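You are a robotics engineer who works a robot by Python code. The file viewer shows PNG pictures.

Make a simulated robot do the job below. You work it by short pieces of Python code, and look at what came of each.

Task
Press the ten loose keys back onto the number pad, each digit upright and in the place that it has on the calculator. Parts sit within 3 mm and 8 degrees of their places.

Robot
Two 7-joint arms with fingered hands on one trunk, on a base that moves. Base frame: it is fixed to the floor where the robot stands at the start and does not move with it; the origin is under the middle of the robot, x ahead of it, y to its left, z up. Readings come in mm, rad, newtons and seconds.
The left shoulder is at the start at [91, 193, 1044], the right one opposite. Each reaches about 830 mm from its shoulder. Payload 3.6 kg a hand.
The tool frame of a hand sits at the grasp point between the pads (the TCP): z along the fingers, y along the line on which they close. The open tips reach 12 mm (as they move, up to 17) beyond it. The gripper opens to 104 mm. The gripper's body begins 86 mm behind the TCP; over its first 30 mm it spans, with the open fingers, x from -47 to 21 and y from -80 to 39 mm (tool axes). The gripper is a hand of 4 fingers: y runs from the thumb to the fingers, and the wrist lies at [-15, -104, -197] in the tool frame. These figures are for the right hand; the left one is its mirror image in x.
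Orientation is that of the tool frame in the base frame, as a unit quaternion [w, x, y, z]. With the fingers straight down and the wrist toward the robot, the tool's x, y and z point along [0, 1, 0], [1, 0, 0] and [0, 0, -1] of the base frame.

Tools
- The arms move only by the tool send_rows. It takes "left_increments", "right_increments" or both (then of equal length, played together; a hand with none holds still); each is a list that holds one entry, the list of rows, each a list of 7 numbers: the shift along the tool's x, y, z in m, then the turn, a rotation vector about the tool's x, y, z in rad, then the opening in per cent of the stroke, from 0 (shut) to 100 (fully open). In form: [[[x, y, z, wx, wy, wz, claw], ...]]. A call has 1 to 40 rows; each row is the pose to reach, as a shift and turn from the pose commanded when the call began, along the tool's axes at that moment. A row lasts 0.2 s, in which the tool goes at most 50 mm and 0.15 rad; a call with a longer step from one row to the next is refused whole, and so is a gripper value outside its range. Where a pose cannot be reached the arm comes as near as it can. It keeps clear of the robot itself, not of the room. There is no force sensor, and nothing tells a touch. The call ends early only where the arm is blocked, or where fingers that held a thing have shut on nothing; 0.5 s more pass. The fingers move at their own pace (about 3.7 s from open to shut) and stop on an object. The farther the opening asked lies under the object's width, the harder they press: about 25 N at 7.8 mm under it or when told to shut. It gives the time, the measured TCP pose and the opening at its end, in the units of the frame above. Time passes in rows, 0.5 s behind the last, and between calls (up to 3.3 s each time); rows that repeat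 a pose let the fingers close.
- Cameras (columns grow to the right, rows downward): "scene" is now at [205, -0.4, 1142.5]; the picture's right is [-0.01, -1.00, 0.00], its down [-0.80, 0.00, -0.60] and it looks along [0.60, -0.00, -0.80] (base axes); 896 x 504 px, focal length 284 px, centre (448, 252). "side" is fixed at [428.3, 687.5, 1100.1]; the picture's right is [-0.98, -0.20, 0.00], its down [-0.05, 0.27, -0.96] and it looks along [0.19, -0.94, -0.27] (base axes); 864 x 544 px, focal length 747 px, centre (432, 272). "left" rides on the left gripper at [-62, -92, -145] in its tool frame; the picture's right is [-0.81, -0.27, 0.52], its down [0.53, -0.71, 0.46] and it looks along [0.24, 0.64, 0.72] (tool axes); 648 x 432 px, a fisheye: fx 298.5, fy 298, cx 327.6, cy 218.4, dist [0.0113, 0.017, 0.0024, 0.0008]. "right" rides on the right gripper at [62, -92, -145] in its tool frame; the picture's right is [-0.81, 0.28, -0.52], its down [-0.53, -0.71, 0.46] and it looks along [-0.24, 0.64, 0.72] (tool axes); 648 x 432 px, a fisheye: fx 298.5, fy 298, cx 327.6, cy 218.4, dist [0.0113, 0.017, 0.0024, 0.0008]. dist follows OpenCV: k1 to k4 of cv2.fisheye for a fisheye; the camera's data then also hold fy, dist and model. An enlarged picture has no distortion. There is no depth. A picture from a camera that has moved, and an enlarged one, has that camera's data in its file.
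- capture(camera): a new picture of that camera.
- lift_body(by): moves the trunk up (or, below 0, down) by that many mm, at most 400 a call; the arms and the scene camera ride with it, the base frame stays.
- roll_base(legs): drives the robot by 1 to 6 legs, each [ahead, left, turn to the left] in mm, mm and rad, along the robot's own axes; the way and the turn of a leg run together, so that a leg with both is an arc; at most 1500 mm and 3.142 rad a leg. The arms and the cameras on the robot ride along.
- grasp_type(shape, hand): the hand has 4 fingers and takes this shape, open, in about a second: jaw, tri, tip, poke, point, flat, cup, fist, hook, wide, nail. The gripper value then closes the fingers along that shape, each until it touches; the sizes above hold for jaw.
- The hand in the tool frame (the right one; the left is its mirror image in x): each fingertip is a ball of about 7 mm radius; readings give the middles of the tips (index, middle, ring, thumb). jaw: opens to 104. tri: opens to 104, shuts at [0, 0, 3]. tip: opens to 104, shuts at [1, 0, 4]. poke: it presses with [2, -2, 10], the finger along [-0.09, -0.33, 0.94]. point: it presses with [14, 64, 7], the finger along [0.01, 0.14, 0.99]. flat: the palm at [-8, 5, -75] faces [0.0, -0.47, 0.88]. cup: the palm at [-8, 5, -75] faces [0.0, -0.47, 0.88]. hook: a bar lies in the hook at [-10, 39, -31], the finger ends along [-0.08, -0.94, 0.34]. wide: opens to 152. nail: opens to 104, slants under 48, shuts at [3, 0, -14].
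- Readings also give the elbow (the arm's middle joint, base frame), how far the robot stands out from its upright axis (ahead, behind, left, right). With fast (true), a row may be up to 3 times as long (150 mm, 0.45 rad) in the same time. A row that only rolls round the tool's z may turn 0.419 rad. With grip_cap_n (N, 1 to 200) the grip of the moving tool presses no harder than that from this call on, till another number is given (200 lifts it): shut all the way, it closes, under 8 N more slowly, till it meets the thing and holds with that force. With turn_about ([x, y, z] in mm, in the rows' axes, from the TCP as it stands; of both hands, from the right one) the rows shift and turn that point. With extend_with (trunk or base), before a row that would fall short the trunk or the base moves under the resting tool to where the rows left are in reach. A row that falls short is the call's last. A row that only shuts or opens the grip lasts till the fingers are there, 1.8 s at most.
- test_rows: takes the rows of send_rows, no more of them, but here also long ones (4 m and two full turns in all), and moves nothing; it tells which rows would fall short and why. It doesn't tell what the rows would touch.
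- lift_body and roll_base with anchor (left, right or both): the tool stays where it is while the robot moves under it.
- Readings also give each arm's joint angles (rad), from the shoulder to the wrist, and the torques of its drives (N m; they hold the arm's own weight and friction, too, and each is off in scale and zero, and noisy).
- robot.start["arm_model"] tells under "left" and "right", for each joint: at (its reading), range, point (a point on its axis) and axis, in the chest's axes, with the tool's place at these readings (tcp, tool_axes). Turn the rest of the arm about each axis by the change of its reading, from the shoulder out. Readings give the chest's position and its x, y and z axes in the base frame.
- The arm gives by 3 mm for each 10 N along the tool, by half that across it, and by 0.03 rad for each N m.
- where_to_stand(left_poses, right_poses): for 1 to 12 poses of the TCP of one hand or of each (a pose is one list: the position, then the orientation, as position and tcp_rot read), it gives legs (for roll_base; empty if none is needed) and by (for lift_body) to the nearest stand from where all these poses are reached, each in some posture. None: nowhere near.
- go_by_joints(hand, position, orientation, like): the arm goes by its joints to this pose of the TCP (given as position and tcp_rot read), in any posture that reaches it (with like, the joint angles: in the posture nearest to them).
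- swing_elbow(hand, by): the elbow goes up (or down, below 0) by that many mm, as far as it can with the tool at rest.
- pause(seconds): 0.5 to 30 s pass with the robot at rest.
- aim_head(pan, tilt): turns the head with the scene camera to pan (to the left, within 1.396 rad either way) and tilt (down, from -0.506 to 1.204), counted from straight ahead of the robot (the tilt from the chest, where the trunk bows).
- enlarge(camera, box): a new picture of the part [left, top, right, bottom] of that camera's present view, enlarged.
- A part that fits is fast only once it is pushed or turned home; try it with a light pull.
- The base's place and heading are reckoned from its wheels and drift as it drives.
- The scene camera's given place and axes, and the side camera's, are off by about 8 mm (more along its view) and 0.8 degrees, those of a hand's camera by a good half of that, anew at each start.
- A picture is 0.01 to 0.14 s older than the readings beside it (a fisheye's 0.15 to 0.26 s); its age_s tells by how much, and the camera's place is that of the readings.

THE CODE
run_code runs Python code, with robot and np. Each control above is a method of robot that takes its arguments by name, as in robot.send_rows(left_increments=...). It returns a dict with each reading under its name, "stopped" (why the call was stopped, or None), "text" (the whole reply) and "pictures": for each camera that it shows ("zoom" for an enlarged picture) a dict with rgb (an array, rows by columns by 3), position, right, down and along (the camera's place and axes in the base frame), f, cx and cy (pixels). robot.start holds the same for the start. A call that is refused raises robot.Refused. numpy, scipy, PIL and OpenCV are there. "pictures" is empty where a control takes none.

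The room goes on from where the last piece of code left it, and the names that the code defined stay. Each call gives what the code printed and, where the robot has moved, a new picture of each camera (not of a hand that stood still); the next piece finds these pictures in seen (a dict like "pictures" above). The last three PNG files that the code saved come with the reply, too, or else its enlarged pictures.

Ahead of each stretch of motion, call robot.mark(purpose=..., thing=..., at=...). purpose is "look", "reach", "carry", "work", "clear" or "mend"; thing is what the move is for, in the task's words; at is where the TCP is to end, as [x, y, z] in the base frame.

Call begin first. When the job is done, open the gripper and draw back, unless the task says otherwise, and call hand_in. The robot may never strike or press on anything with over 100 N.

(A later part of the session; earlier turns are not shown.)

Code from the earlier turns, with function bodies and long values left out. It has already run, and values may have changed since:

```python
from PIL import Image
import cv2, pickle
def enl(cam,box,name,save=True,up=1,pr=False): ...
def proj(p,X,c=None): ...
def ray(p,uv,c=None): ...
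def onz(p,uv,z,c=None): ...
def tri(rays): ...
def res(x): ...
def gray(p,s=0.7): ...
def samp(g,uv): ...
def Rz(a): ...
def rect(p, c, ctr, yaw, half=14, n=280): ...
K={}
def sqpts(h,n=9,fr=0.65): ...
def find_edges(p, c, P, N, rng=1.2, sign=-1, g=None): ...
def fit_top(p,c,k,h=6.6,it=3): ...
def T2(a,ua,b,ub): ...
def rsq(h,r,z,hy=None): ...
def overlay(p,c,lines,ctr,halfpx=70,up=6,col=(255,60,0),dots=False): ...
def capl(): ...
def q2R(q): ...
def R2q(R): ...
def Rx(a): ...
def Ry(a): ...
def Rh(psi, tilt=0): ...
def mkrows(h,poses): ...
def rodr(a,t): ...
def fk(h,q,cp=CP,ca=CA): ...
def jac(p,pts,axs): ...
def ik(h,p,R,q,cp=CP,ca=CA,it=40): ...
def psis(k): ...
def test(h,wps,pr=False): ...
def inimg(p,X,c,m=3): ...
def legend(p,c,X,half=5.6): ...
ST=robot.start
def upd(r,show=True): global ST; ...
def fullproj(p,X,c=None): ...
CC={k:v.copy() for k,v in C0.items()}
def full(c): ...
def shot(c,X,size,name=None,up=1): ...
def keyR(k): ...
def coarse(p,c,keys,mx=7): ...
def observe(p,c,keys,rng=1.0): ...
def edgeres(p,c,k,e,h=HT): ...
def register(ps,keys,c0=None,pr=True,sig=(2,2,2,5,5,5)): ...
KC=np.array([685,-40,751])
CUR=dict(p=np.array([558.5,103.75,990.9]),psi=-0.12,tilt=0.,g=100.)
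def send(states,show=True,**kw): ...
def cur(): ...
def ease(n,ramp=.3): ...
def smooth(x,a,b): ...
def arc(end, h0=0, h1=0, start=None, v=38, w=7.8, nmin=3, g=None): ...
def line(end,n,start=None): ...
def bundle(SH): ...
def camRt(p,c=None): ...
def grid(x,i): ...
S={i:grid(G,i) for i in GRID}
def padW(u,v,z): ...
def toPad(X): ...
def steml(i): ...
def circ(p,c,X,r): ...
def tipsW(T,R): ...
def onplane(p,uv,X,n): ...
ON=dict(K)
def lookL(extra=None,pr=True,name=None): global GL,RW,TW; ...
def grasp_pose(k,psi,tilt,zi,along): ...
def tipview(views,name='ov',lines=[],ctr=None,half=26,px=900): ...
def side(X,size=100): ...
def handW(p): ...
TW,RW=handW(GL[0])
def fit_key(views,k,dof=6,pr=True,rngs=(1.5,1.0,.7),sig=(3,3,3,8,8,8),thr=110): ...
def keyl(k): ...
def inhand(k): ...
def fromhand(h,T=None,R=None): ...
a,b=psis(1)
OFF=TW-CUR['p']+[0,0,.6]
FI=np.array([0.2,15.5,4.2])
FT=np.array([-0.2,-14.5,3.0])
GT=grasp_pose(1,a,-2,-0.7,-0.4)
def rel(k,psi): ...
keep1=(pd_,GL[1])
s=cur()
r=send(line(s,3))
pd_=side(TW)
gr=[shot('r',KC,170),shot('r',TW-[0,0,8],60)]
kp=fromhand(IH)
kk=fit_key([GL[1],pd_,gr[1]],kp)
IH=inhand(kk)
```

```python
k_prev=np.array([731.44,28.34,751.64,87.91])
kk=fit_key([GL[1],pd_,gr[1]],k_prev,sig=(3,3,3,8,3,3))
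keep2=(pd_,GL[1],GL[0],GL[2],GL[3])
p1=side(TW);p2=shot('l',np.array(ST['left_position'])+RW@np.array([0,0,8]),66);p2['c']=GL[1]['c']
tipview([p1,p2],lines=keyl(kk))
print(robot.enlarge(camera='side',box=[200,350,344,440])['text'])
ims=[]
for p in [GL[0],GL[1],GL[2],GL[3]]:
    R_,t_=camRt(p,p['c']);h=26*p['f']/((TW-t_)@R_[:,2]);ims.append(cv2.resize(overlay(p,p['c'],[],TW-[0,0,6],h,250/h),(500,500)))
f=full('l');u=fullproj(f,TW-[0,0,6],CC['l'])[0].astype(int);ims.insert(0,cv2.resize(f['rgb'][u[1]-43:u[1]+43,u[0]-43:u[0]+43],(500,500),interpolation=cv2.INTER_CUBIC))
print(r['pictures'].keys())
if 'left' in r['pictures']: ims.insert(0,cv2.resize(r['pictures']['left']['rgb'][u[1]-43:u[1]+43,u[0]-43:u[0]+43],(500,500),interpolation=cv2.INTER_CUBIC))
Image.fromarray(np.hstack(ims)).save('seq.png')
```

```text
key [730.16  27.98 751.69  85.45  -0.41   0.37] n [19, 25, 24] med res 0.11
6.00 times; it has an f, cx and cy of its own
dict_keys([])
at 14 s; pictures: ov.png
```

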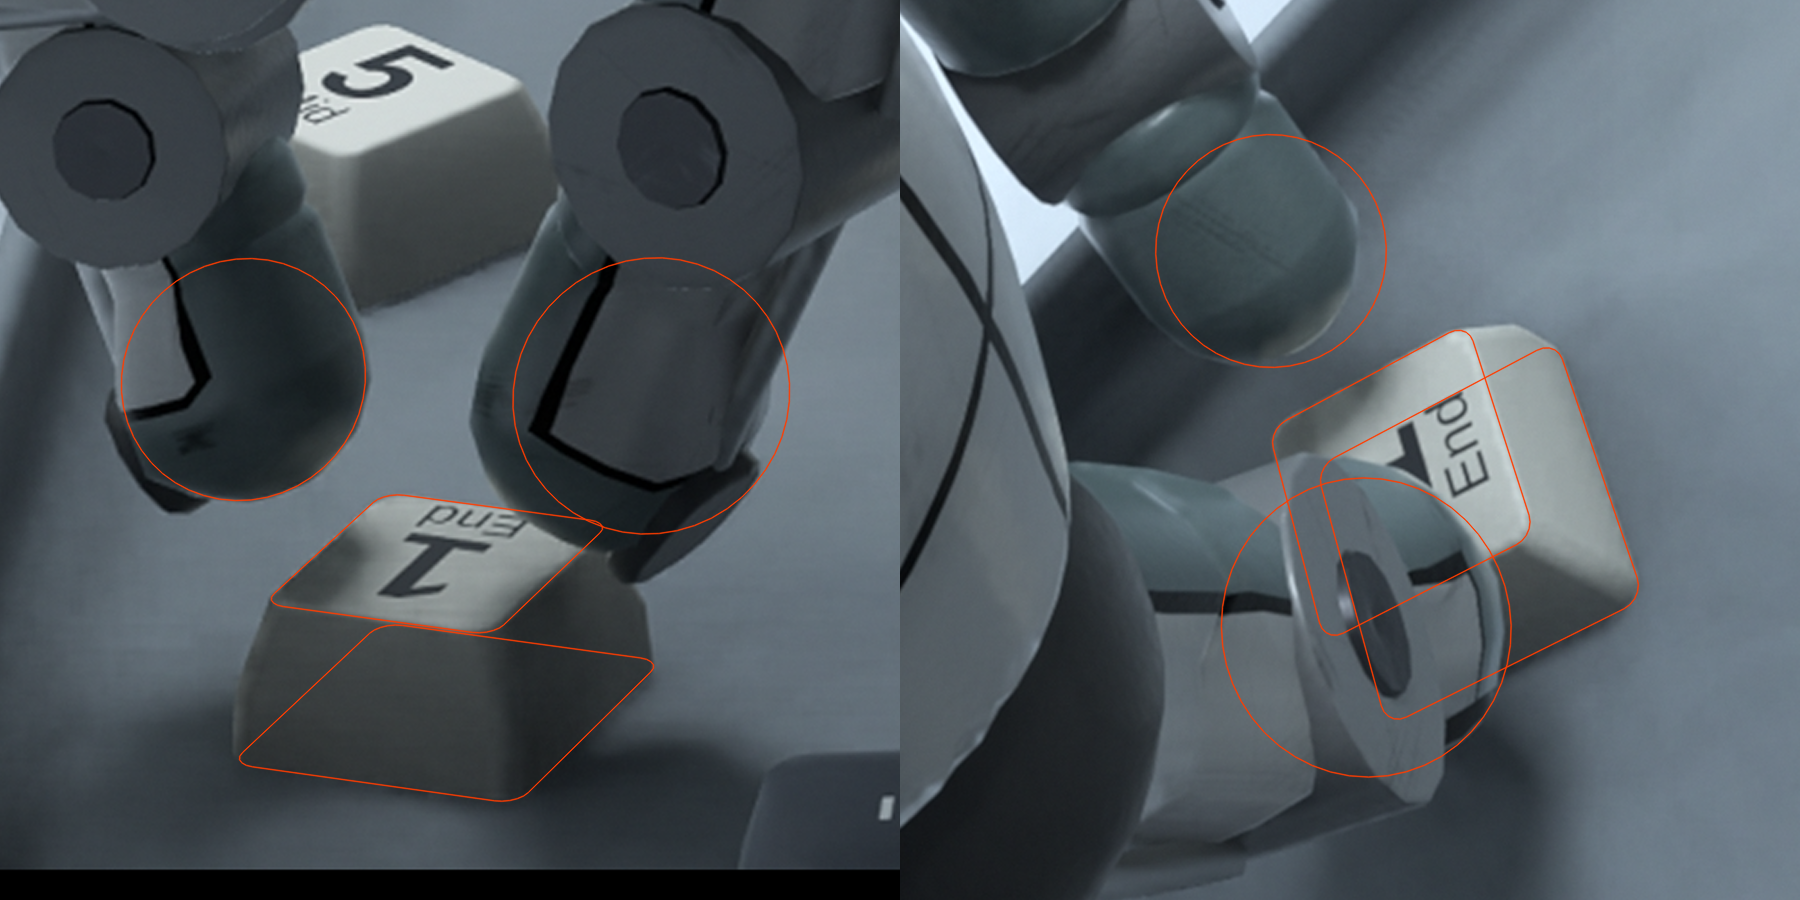

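View /workdir/runs/start0/seq.png

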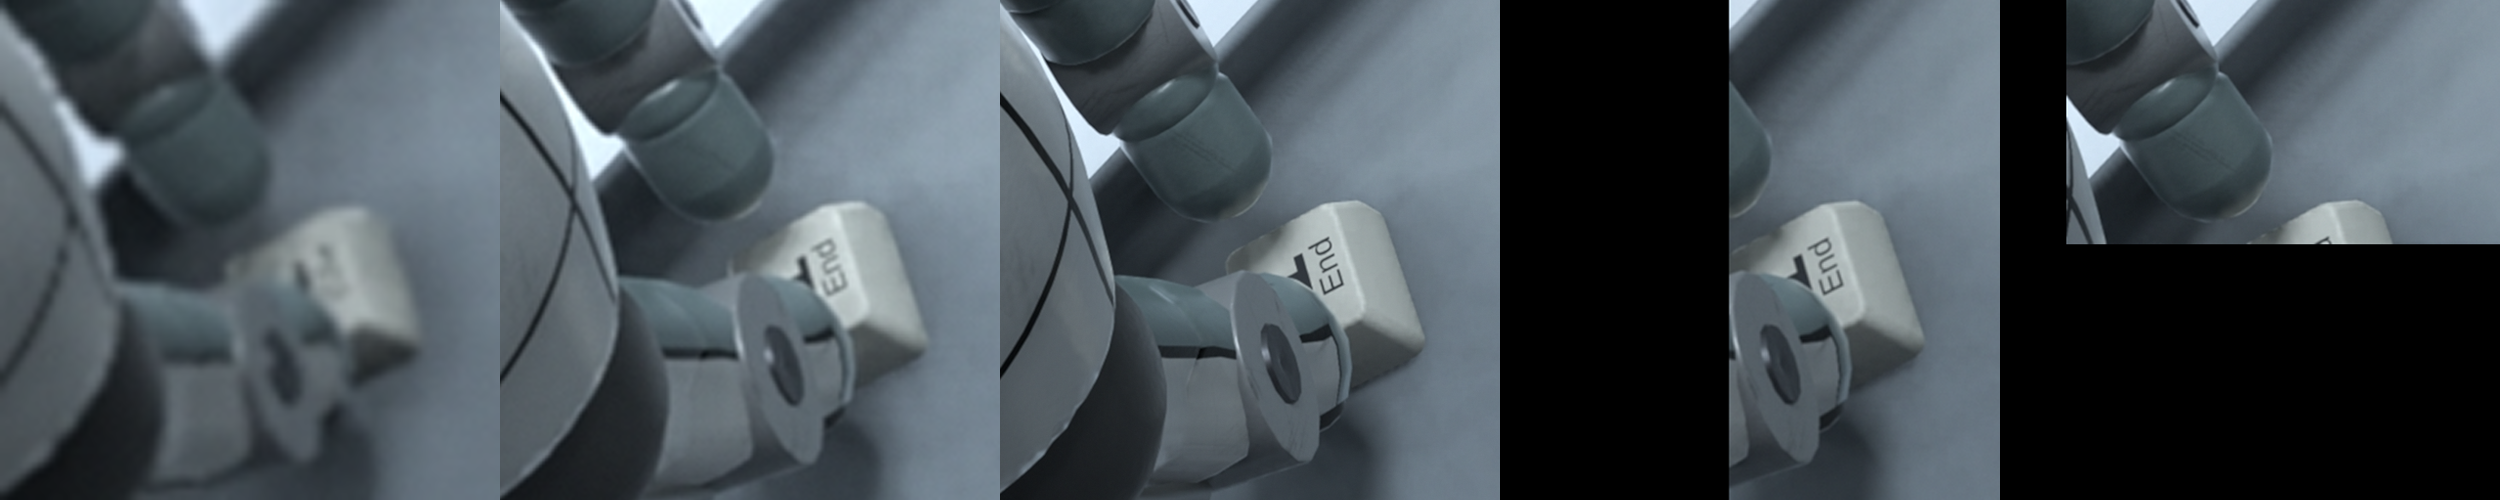

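```python
K[1]=np.r_[kk[:2],751.66,kk[3]];ON[1]=K[1]
a,b=psis(1)
OFF=np.array([-0.45,1.45,-1.6])
FI=np.array([0.2,14.6,3.9]);FT=np.array([-0.2,-14.6,3.0])
GT=grasp_pose(1,a,-2,0.9,-2.4);print(GT)
robot.mark(purpose='mend',thing='key 1',at=[float(v) for v in GT])
s=cur();s[5]=22
e=np.r_[GT-OFF,a,-2,22];e2=e.copy();e2[5]=17
r=send([s]+line(e,3)+[e2])
ON.pop(1)
lookL()
pd_=side(TW)
gr=[shot('r',KC,170),shot('r',TW-[0,0,8],60)];register(gr,ON)
kk=fit_key([GL[1],pd_,gr[1]],K[1]);IH=inhand(kk);print(IH[0],'moved',(kk[:3]-K[1][:3])@Rz(a));rel(kk,a)
tipview([pd_,GL[1]],lines=keyl(kk));keep3=(pd_,GL[1])
```

```text
[727.65  28.18 755.95]
t 16.4 stopped None pos [728.4, 25.7, 756.4] gap 18.4 tips [-0.1, 15.2, 2.6] [-0.5, -14.8, 2.9] chest [180.0, -70.6, 1055.8]
  rows 5 cmd [728.1   26.73 757.55  -4.55  -2.    17.  ] err [ 0.3  -1.03 -1.15] [ 0.02  0.3  -0.32]
l reg [-4.99  3.16  5.58 -7.4  -0.31  9.83] bias 0.13 rms 0.18 [(['-'], [5, 6, 8, 3]), ([], []), ([], [8, 3]), ([], [5])]
tool in map [727.38  28.6  755.48] minus cmd [-0.72  1.87 -2.07] minus read [-1.02  2.9  -0.92] rot [-0.15  0.09 -0.18]
r reg [ 2.17  6.27 -1.21  2.    0.09  2.23] bias -0.06 rms 0.20 [([], [5, 6, 8, 3, 9, 7, 2]), ([], [3])]
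key [728.89  27.97 751.67  85.11  -0.1   -0.08] n [31, 33, 28] med res 0.23
[-0.49  1.43  3.87] moved [-1.26 -0.11  0.01]
closed tips rel key [13.16  0.65  0.41] [-16.05   0.34   0.33]
at 16 s; pictures: scene, left, side, ov.png
```

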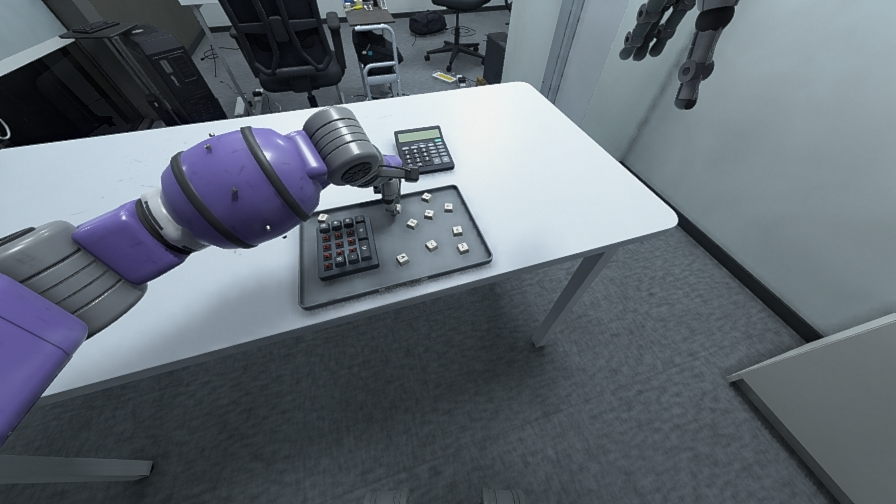

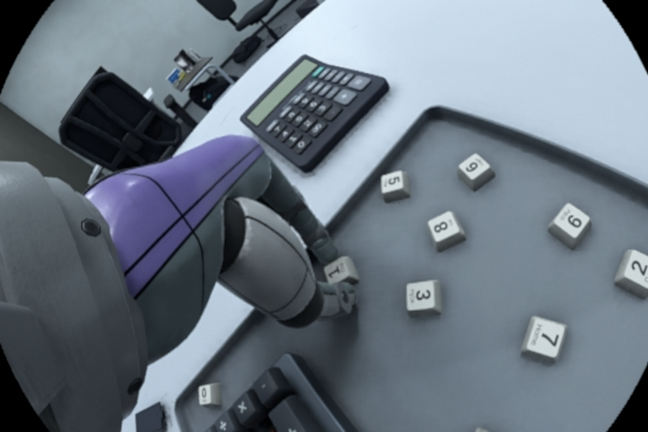

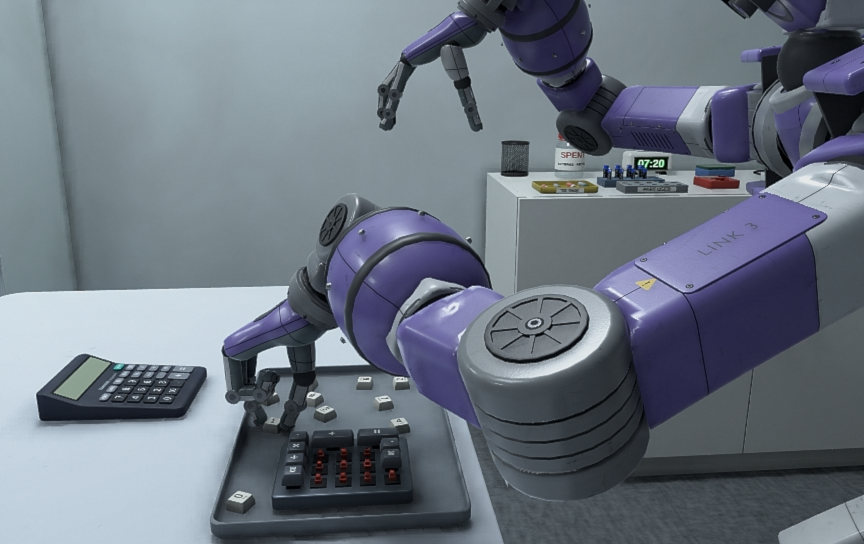

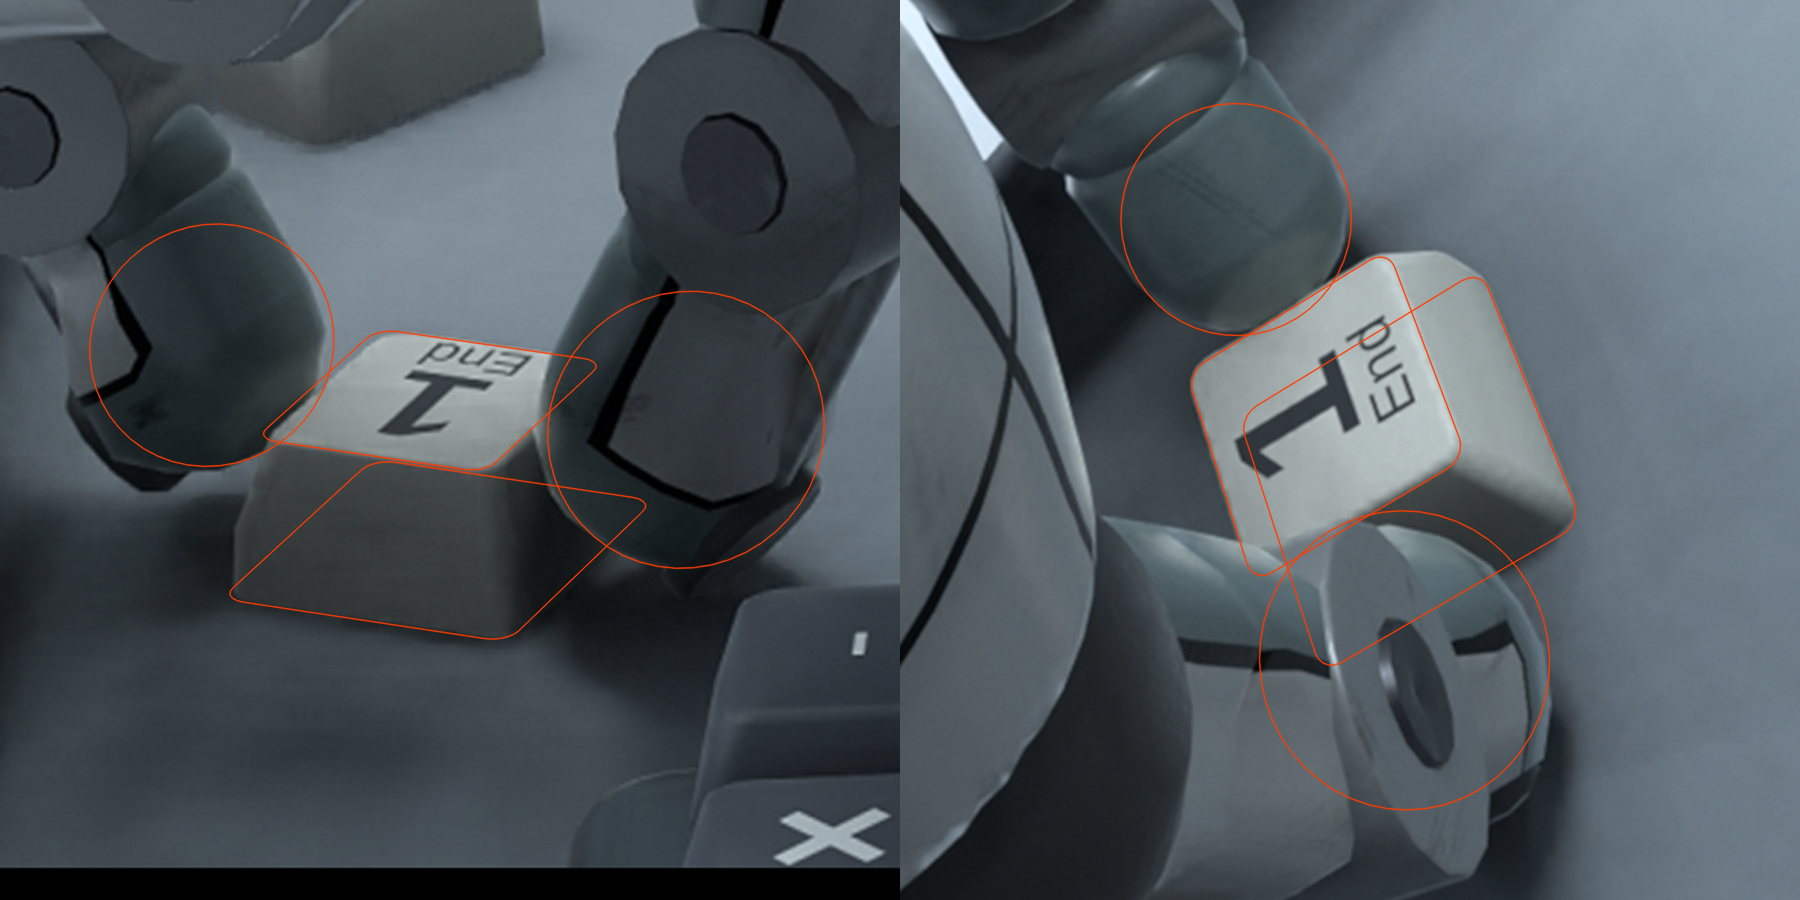

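```python
k2=np.array([731.44,28.34,751.64,87.91]);k3=kk.copy()
ims=[]
for (pd0,pl0),k in [(keep1,k2),(keep3,k3)]:
    ims.append(np.hstack([rect(p,p['c'],k[:3],k[3],20,800) for p in(pd0,pl0)]))
im=np.vstack(ims);im=(255*(im/255.)**.6).astype(np.uint8)
for ox in(0,800):
    for oy in (0,800): cv2.rectangle(im,(ox+400-146,oy+400-146),(ox+400+146,oy+400+146),(255,0,0),1)
Image.fromarray(im).save('a.png')
z=shot('r',TW-[0,0,5],40);Image.fromarray((255*(z['rgb']/255.)**.6).astype(np.uint8)).resize((1296,1296),Image.LANCZOS).save('b.png')
```

```text
at 16 s; pictures: a.png, b.png
```

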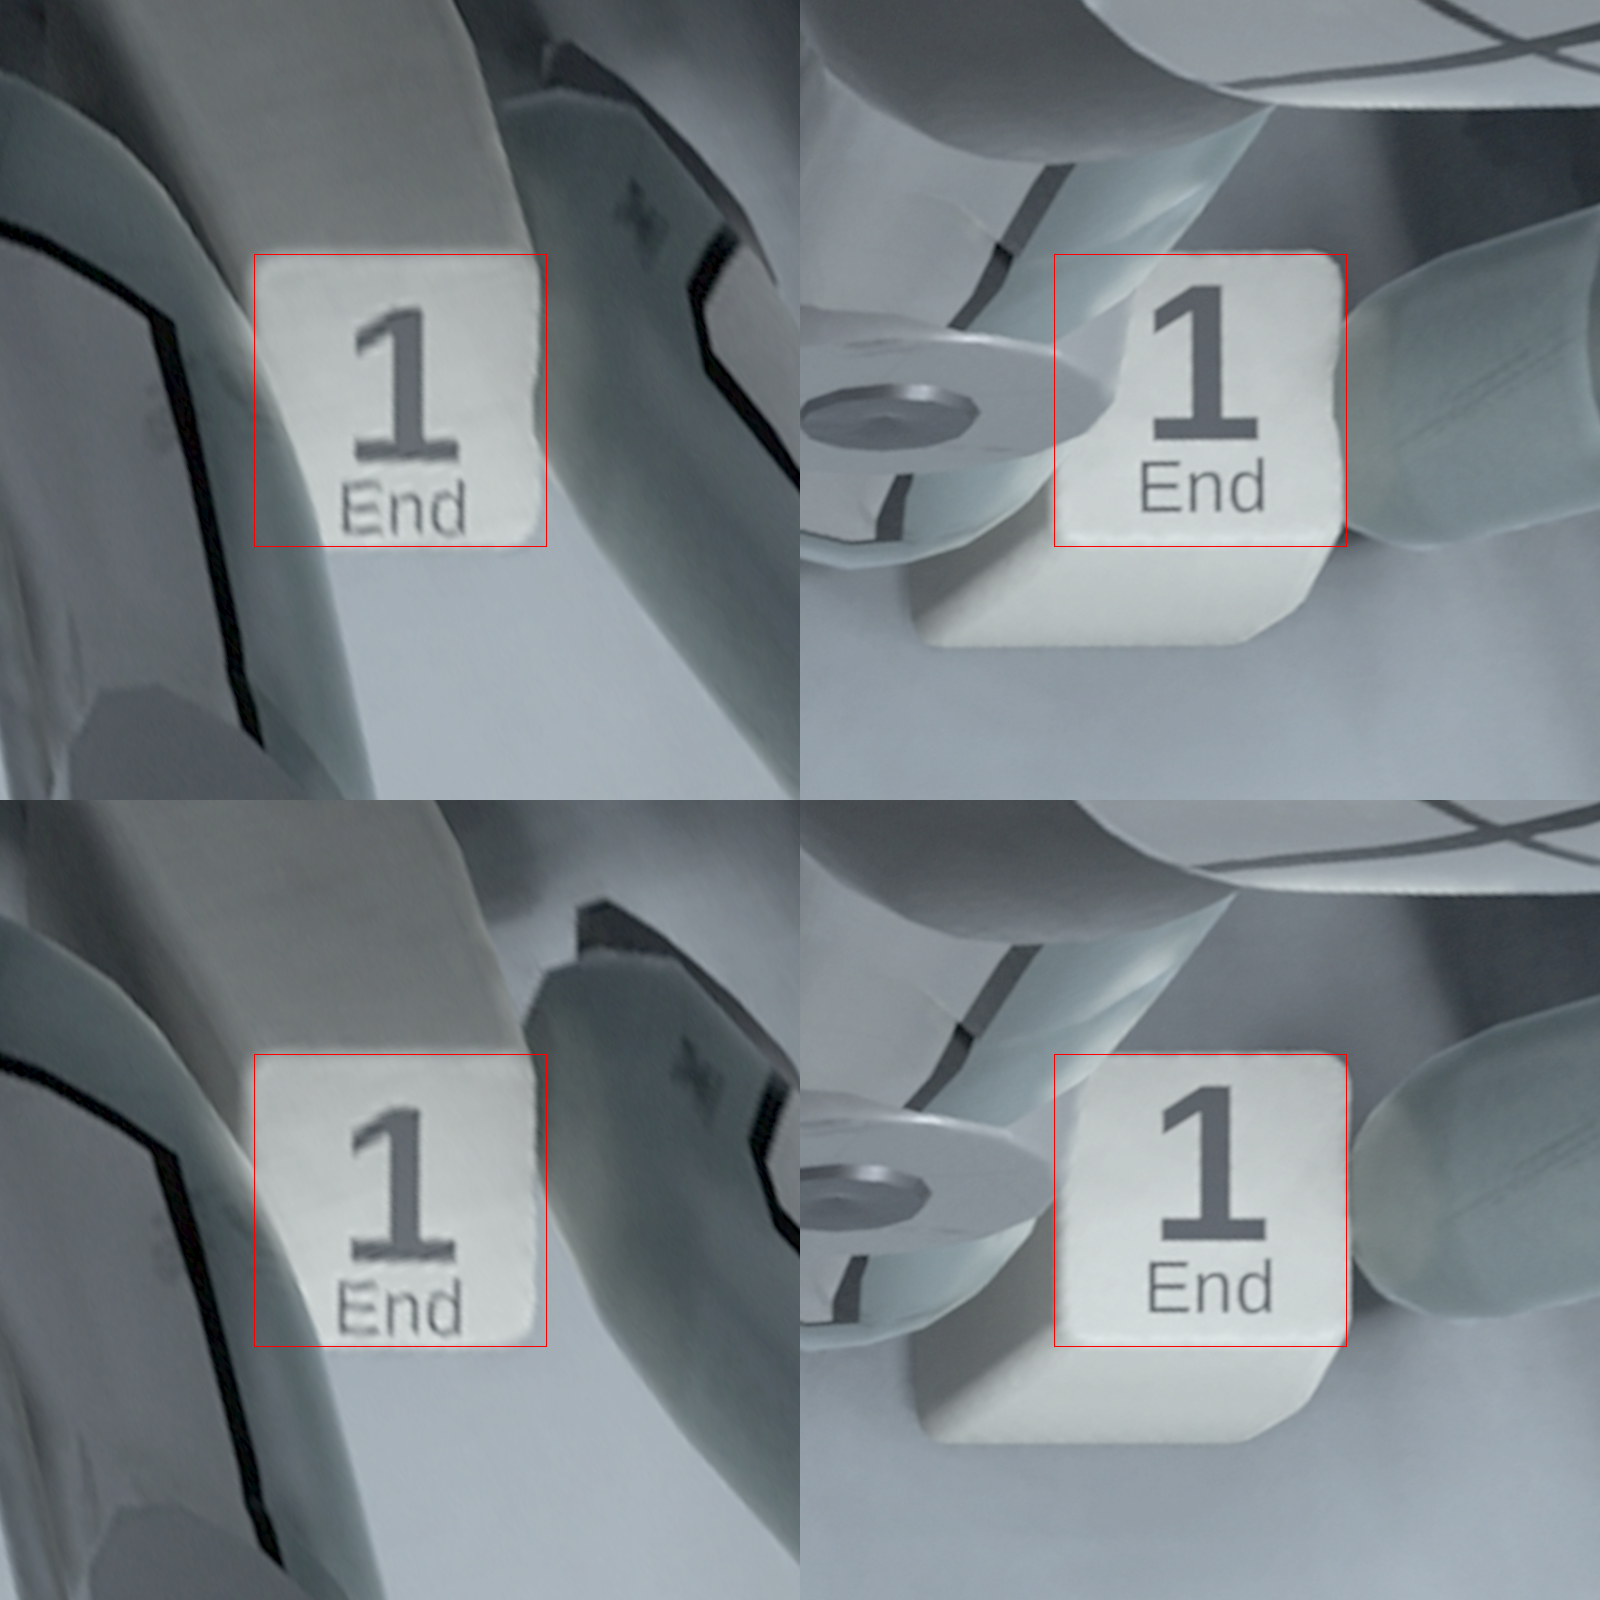

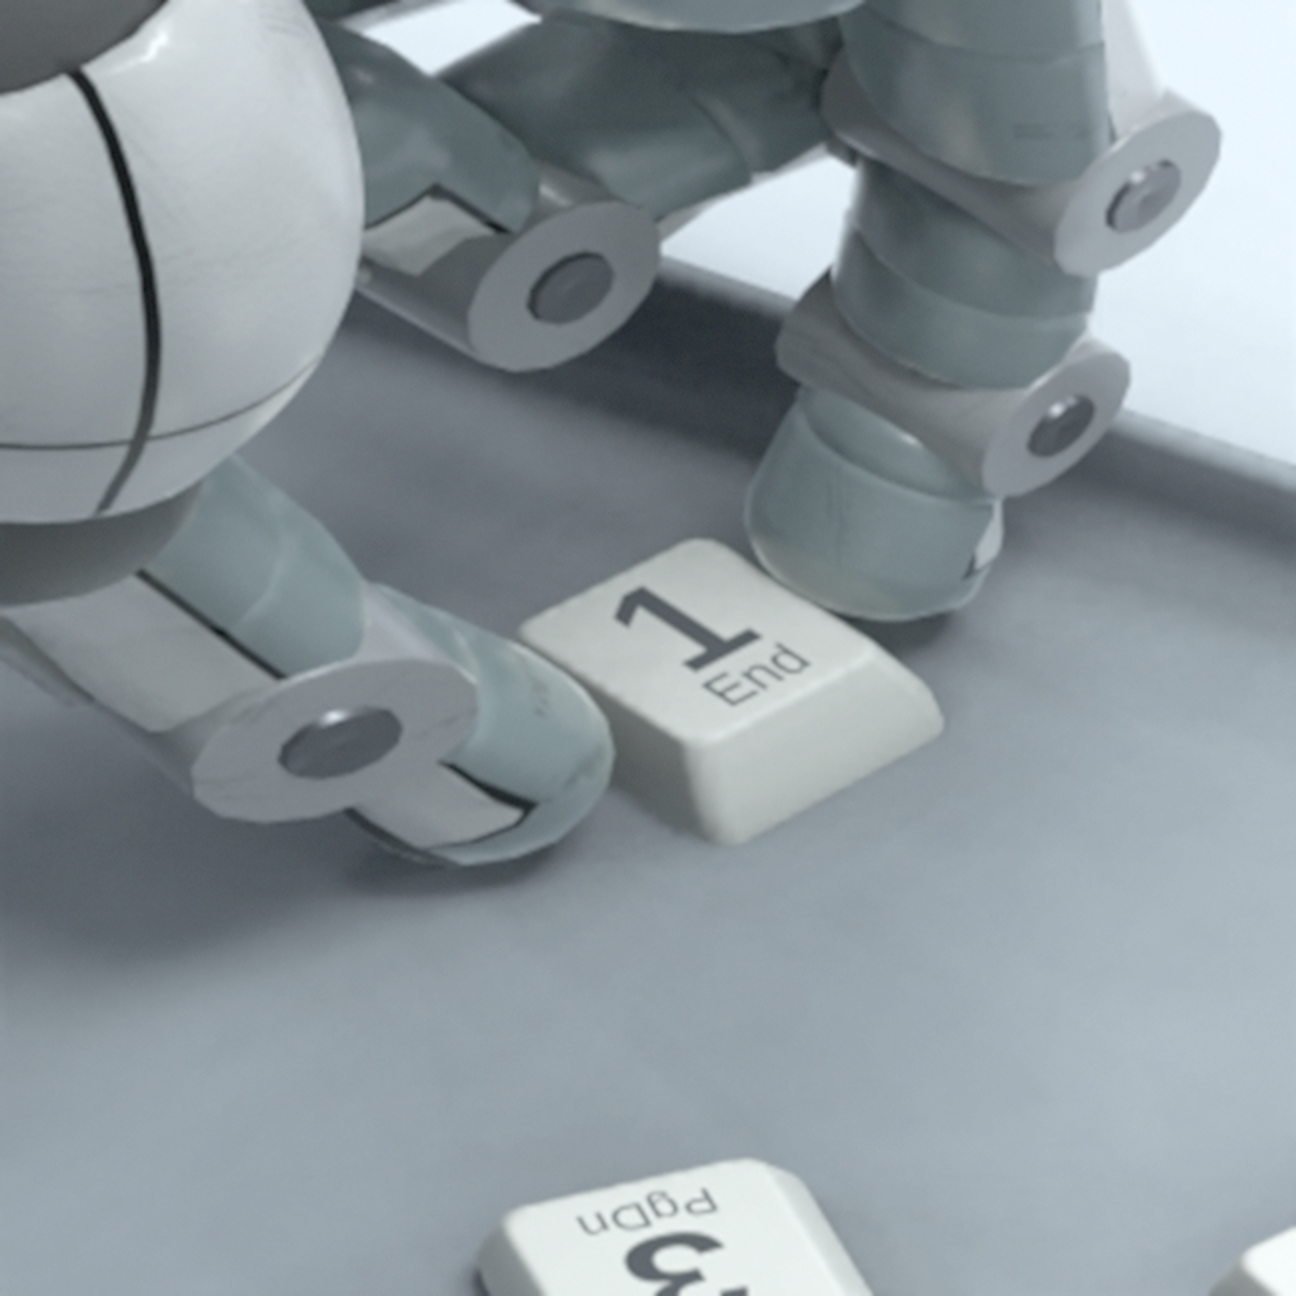

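```python
s=cur();s[5]=0;s2=s.copy();s2[2]+=5
robot.mark(purpose='carry',thing='key 1',at=[float(v) for v in S[1]+[0,0,12]])
r=send([s,s2],grip_cap_n=1)
lookL()
pd_=side(TW)
gr=[shot('r',KC,170),shot('r',TW-[0,0,8],50)];register(gr,ON)
print([p['age_s'] for p in (GL[1],pd_,gr[1])])
kp=fromhand(IH);print('pred',kp)
tipview([pd_,GL[1]],lines=keyl(kp));keep4=(pd_,GL[1],gr[1])
tipview([pd_,gr[1]],name='a',lines=keyl(k3))
```

```text
t 17.5 stopped None pos [726.3, 25.4, 762.6] gap 10.3 tips [0.2, 13.9, 4.4] [-0.2, -14.3, 2.9] chest [180.0, -70.5, 1055.8]
  rows 2 cmd [728.1   26.73 762.55  -4.55  -2.     0.  ] err [-1.8  -1.33  0.05] [ 0.02  0.3  -0.32]
l reg [-4.54  3.06  6.29 -5.68 -0.26 10.56] bias 0.11 rms 0.18 [(['-'], [5, 6, 8, 3]), ([], []), ([], [8, 3]), ([], [5])]
tool in map [727.38  28.39 759.45] minus cmd [-0.72  1.66 -3.1 ] minus read [ 1.08  2.99 -3.15] rot [-0.16  0.05 -0.18]
r reg [ 2.19  6.26 -1.11  2.01  0.08  2.35] bias -0.06 rms 0.19 [([], [5, 6, 8, 3, 9, 7, 2]), ([], [3])]
[0.23, 0.049, 0.198]
pred [728.89  27.76 755.63  85.11  -0.11  -0.12]
at 18 s; pictures: scene, left, side, ov.png, a.png
```

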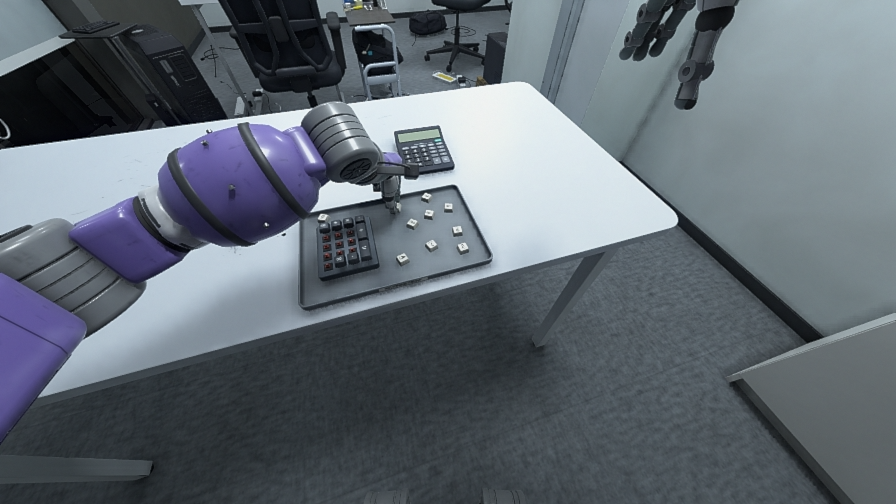

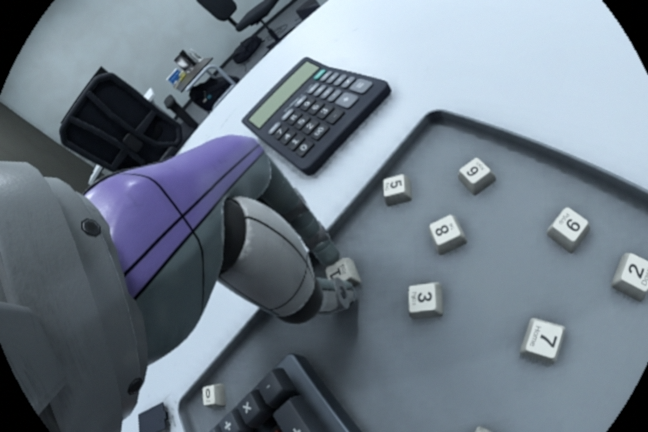

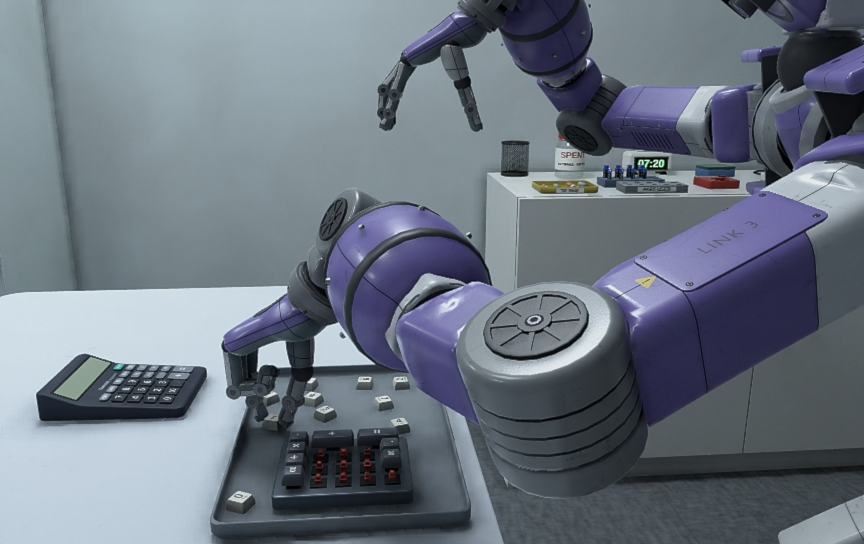

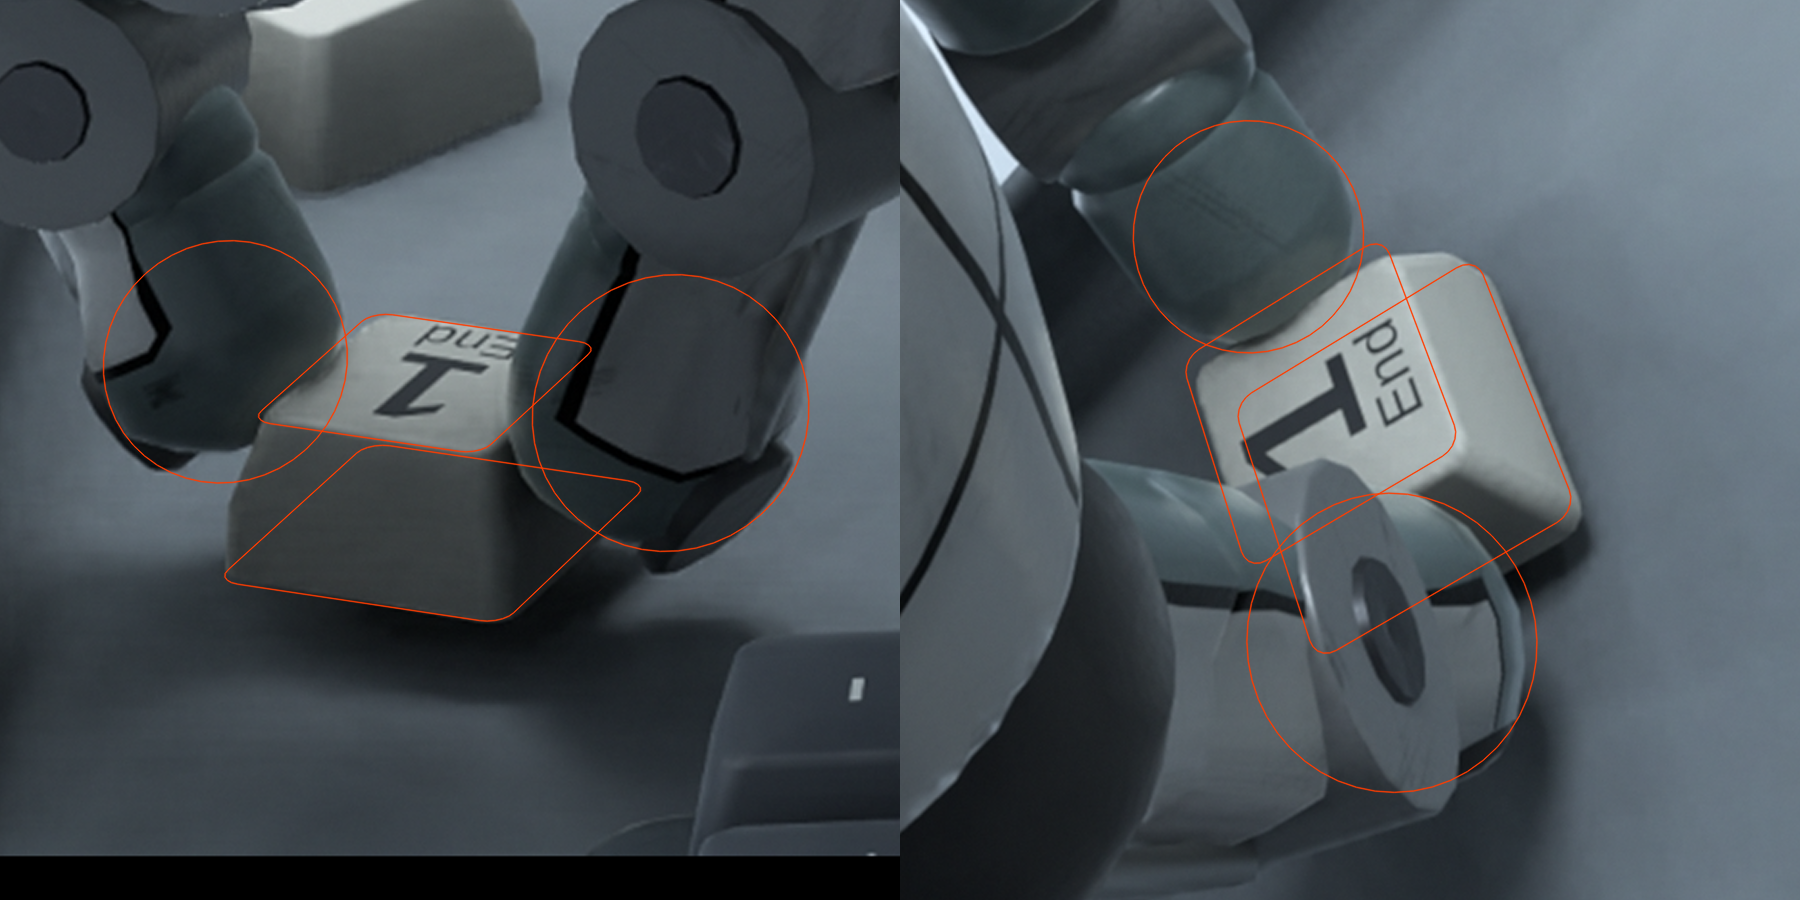

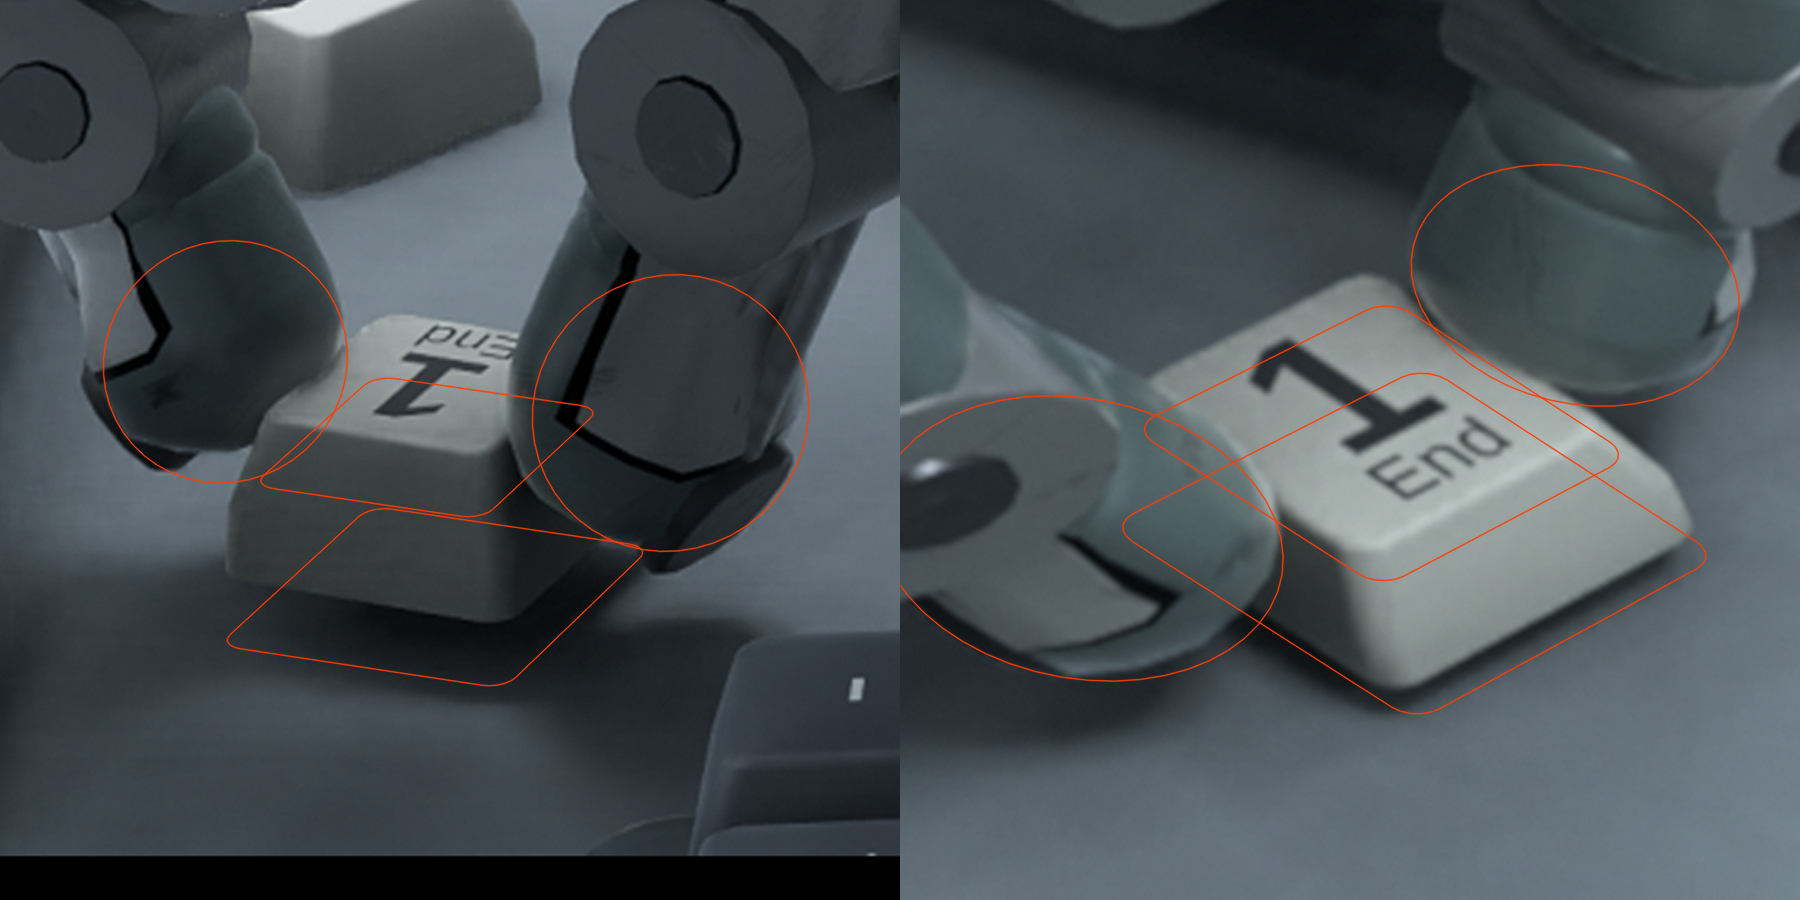

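```python
robot.mark(purpose='mend',thing='key 1',at=[728,28,775])
s=cur();s1=s.copy();s1[2]-=3.5;s2=s1.copy();s2[5]=24;s3=s2.copy();s3[2]=772
r=send([s1,s2]+line(s3,2,s2))
r=upd(robot.grasp_type(shape='nail',hand='left'))
s=cur();s[5]=28
r=send([s,s],grip_cap_n=10);print(ST['left_fingertips'])
lookL()
pd_=side(TW,130)
gr=[shot('r',KC,170),shot('r',TW,70)];register(gr,ON)
kk=fit_key([GL[1],pd_,gr[1],GL[2]],k3,sig=(3,3,.05,8,.05,.05));K[1]=np.r_[kk[:2],751.66,kk[3]];ON[1]=K[1]
tipview([pd_,GL[1]],half=36)
def bright(p,name,up=2,g=.6): Image.fromarray((255*(p['rgb']/255.)**g).astype(np.uint8)).resize((int(p['rgb'].shape[1]*up),int(p['rgb'].shape[0]*up)),Image.LANCZOS).save(name+'.png')
I,Tb=tipsW(TW,RW)
pd2=side((I+Tb)/2,90);bright(pd2,'a');bright(gr[1],'b')
```

```text
t 19.8 stopped None pos [727.8, 26.7, 771.7] gap 21.8 tips [0.2, 19.4, 5.4] [0.4, -20.6, 2.7] chest [180.0, -70.5, 1055.8]
  rows 4 cmd [728.1   26.73 772.    -4.55  -2.    24.  ] err [-0.3  -0.03 -0.3 ] [ 0.02  0.3  -0.32]
t 20.7 stopped None pos [727.2, 27.2, 773.1] gap 98.4 tips [0.7, 58.0, 3.6] [-0.9, -58.7, 2.7] chest [180.0, -70.6, 1055.8]
t 22.9 stopped None pos [727.2, 27.2, 773.0] gap 28.7 tips [-2.6, 23.0, -14.0] [-2.0, -23.0, -14.1] chest [180.0, -70.5, 1055.8]
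  rows 2 cmd [728.1   26.73 772.    -4.55  -2.    28.  ] err [-0.9   0.47  1.  ] [ 0.02  0.3  -0.32]
[[-2.6, 23.0, -14.0], [9.2, -3.9, -46.8], [24.5, -6.5, -55.1], [-2.0, -23.0, -14.1]]
l reg [-5.07  2.07  4.93 -6.8  -1.27  8.37] bias 0.01 rms 0.22 [(['x', '-'], [5, 6, 8, 3]), ([], []), ([], [8, 3]), ([], [5])]
tool in map [727.29  28.93 769.95] minus cmd [-0.81  2.2  -2.05] minus read [ 0.09  1.73 -3.05] rot [-0.18  0.05 -0.18]
r reg [ 2.53  6.12 -1.08  1.82 -0.71  1.98] bias -0.08 rms 0.11 [([], [5, 6, 8, 3, 9, 7, 2]), ([], [])]
key [728.38  28.18 751.73  84.45  -0.1    0.38] n [39, 51, 52, 39] med res 0.15
at 23 s; pictures: scene, left, side, ov.png, a.png, b.png
```

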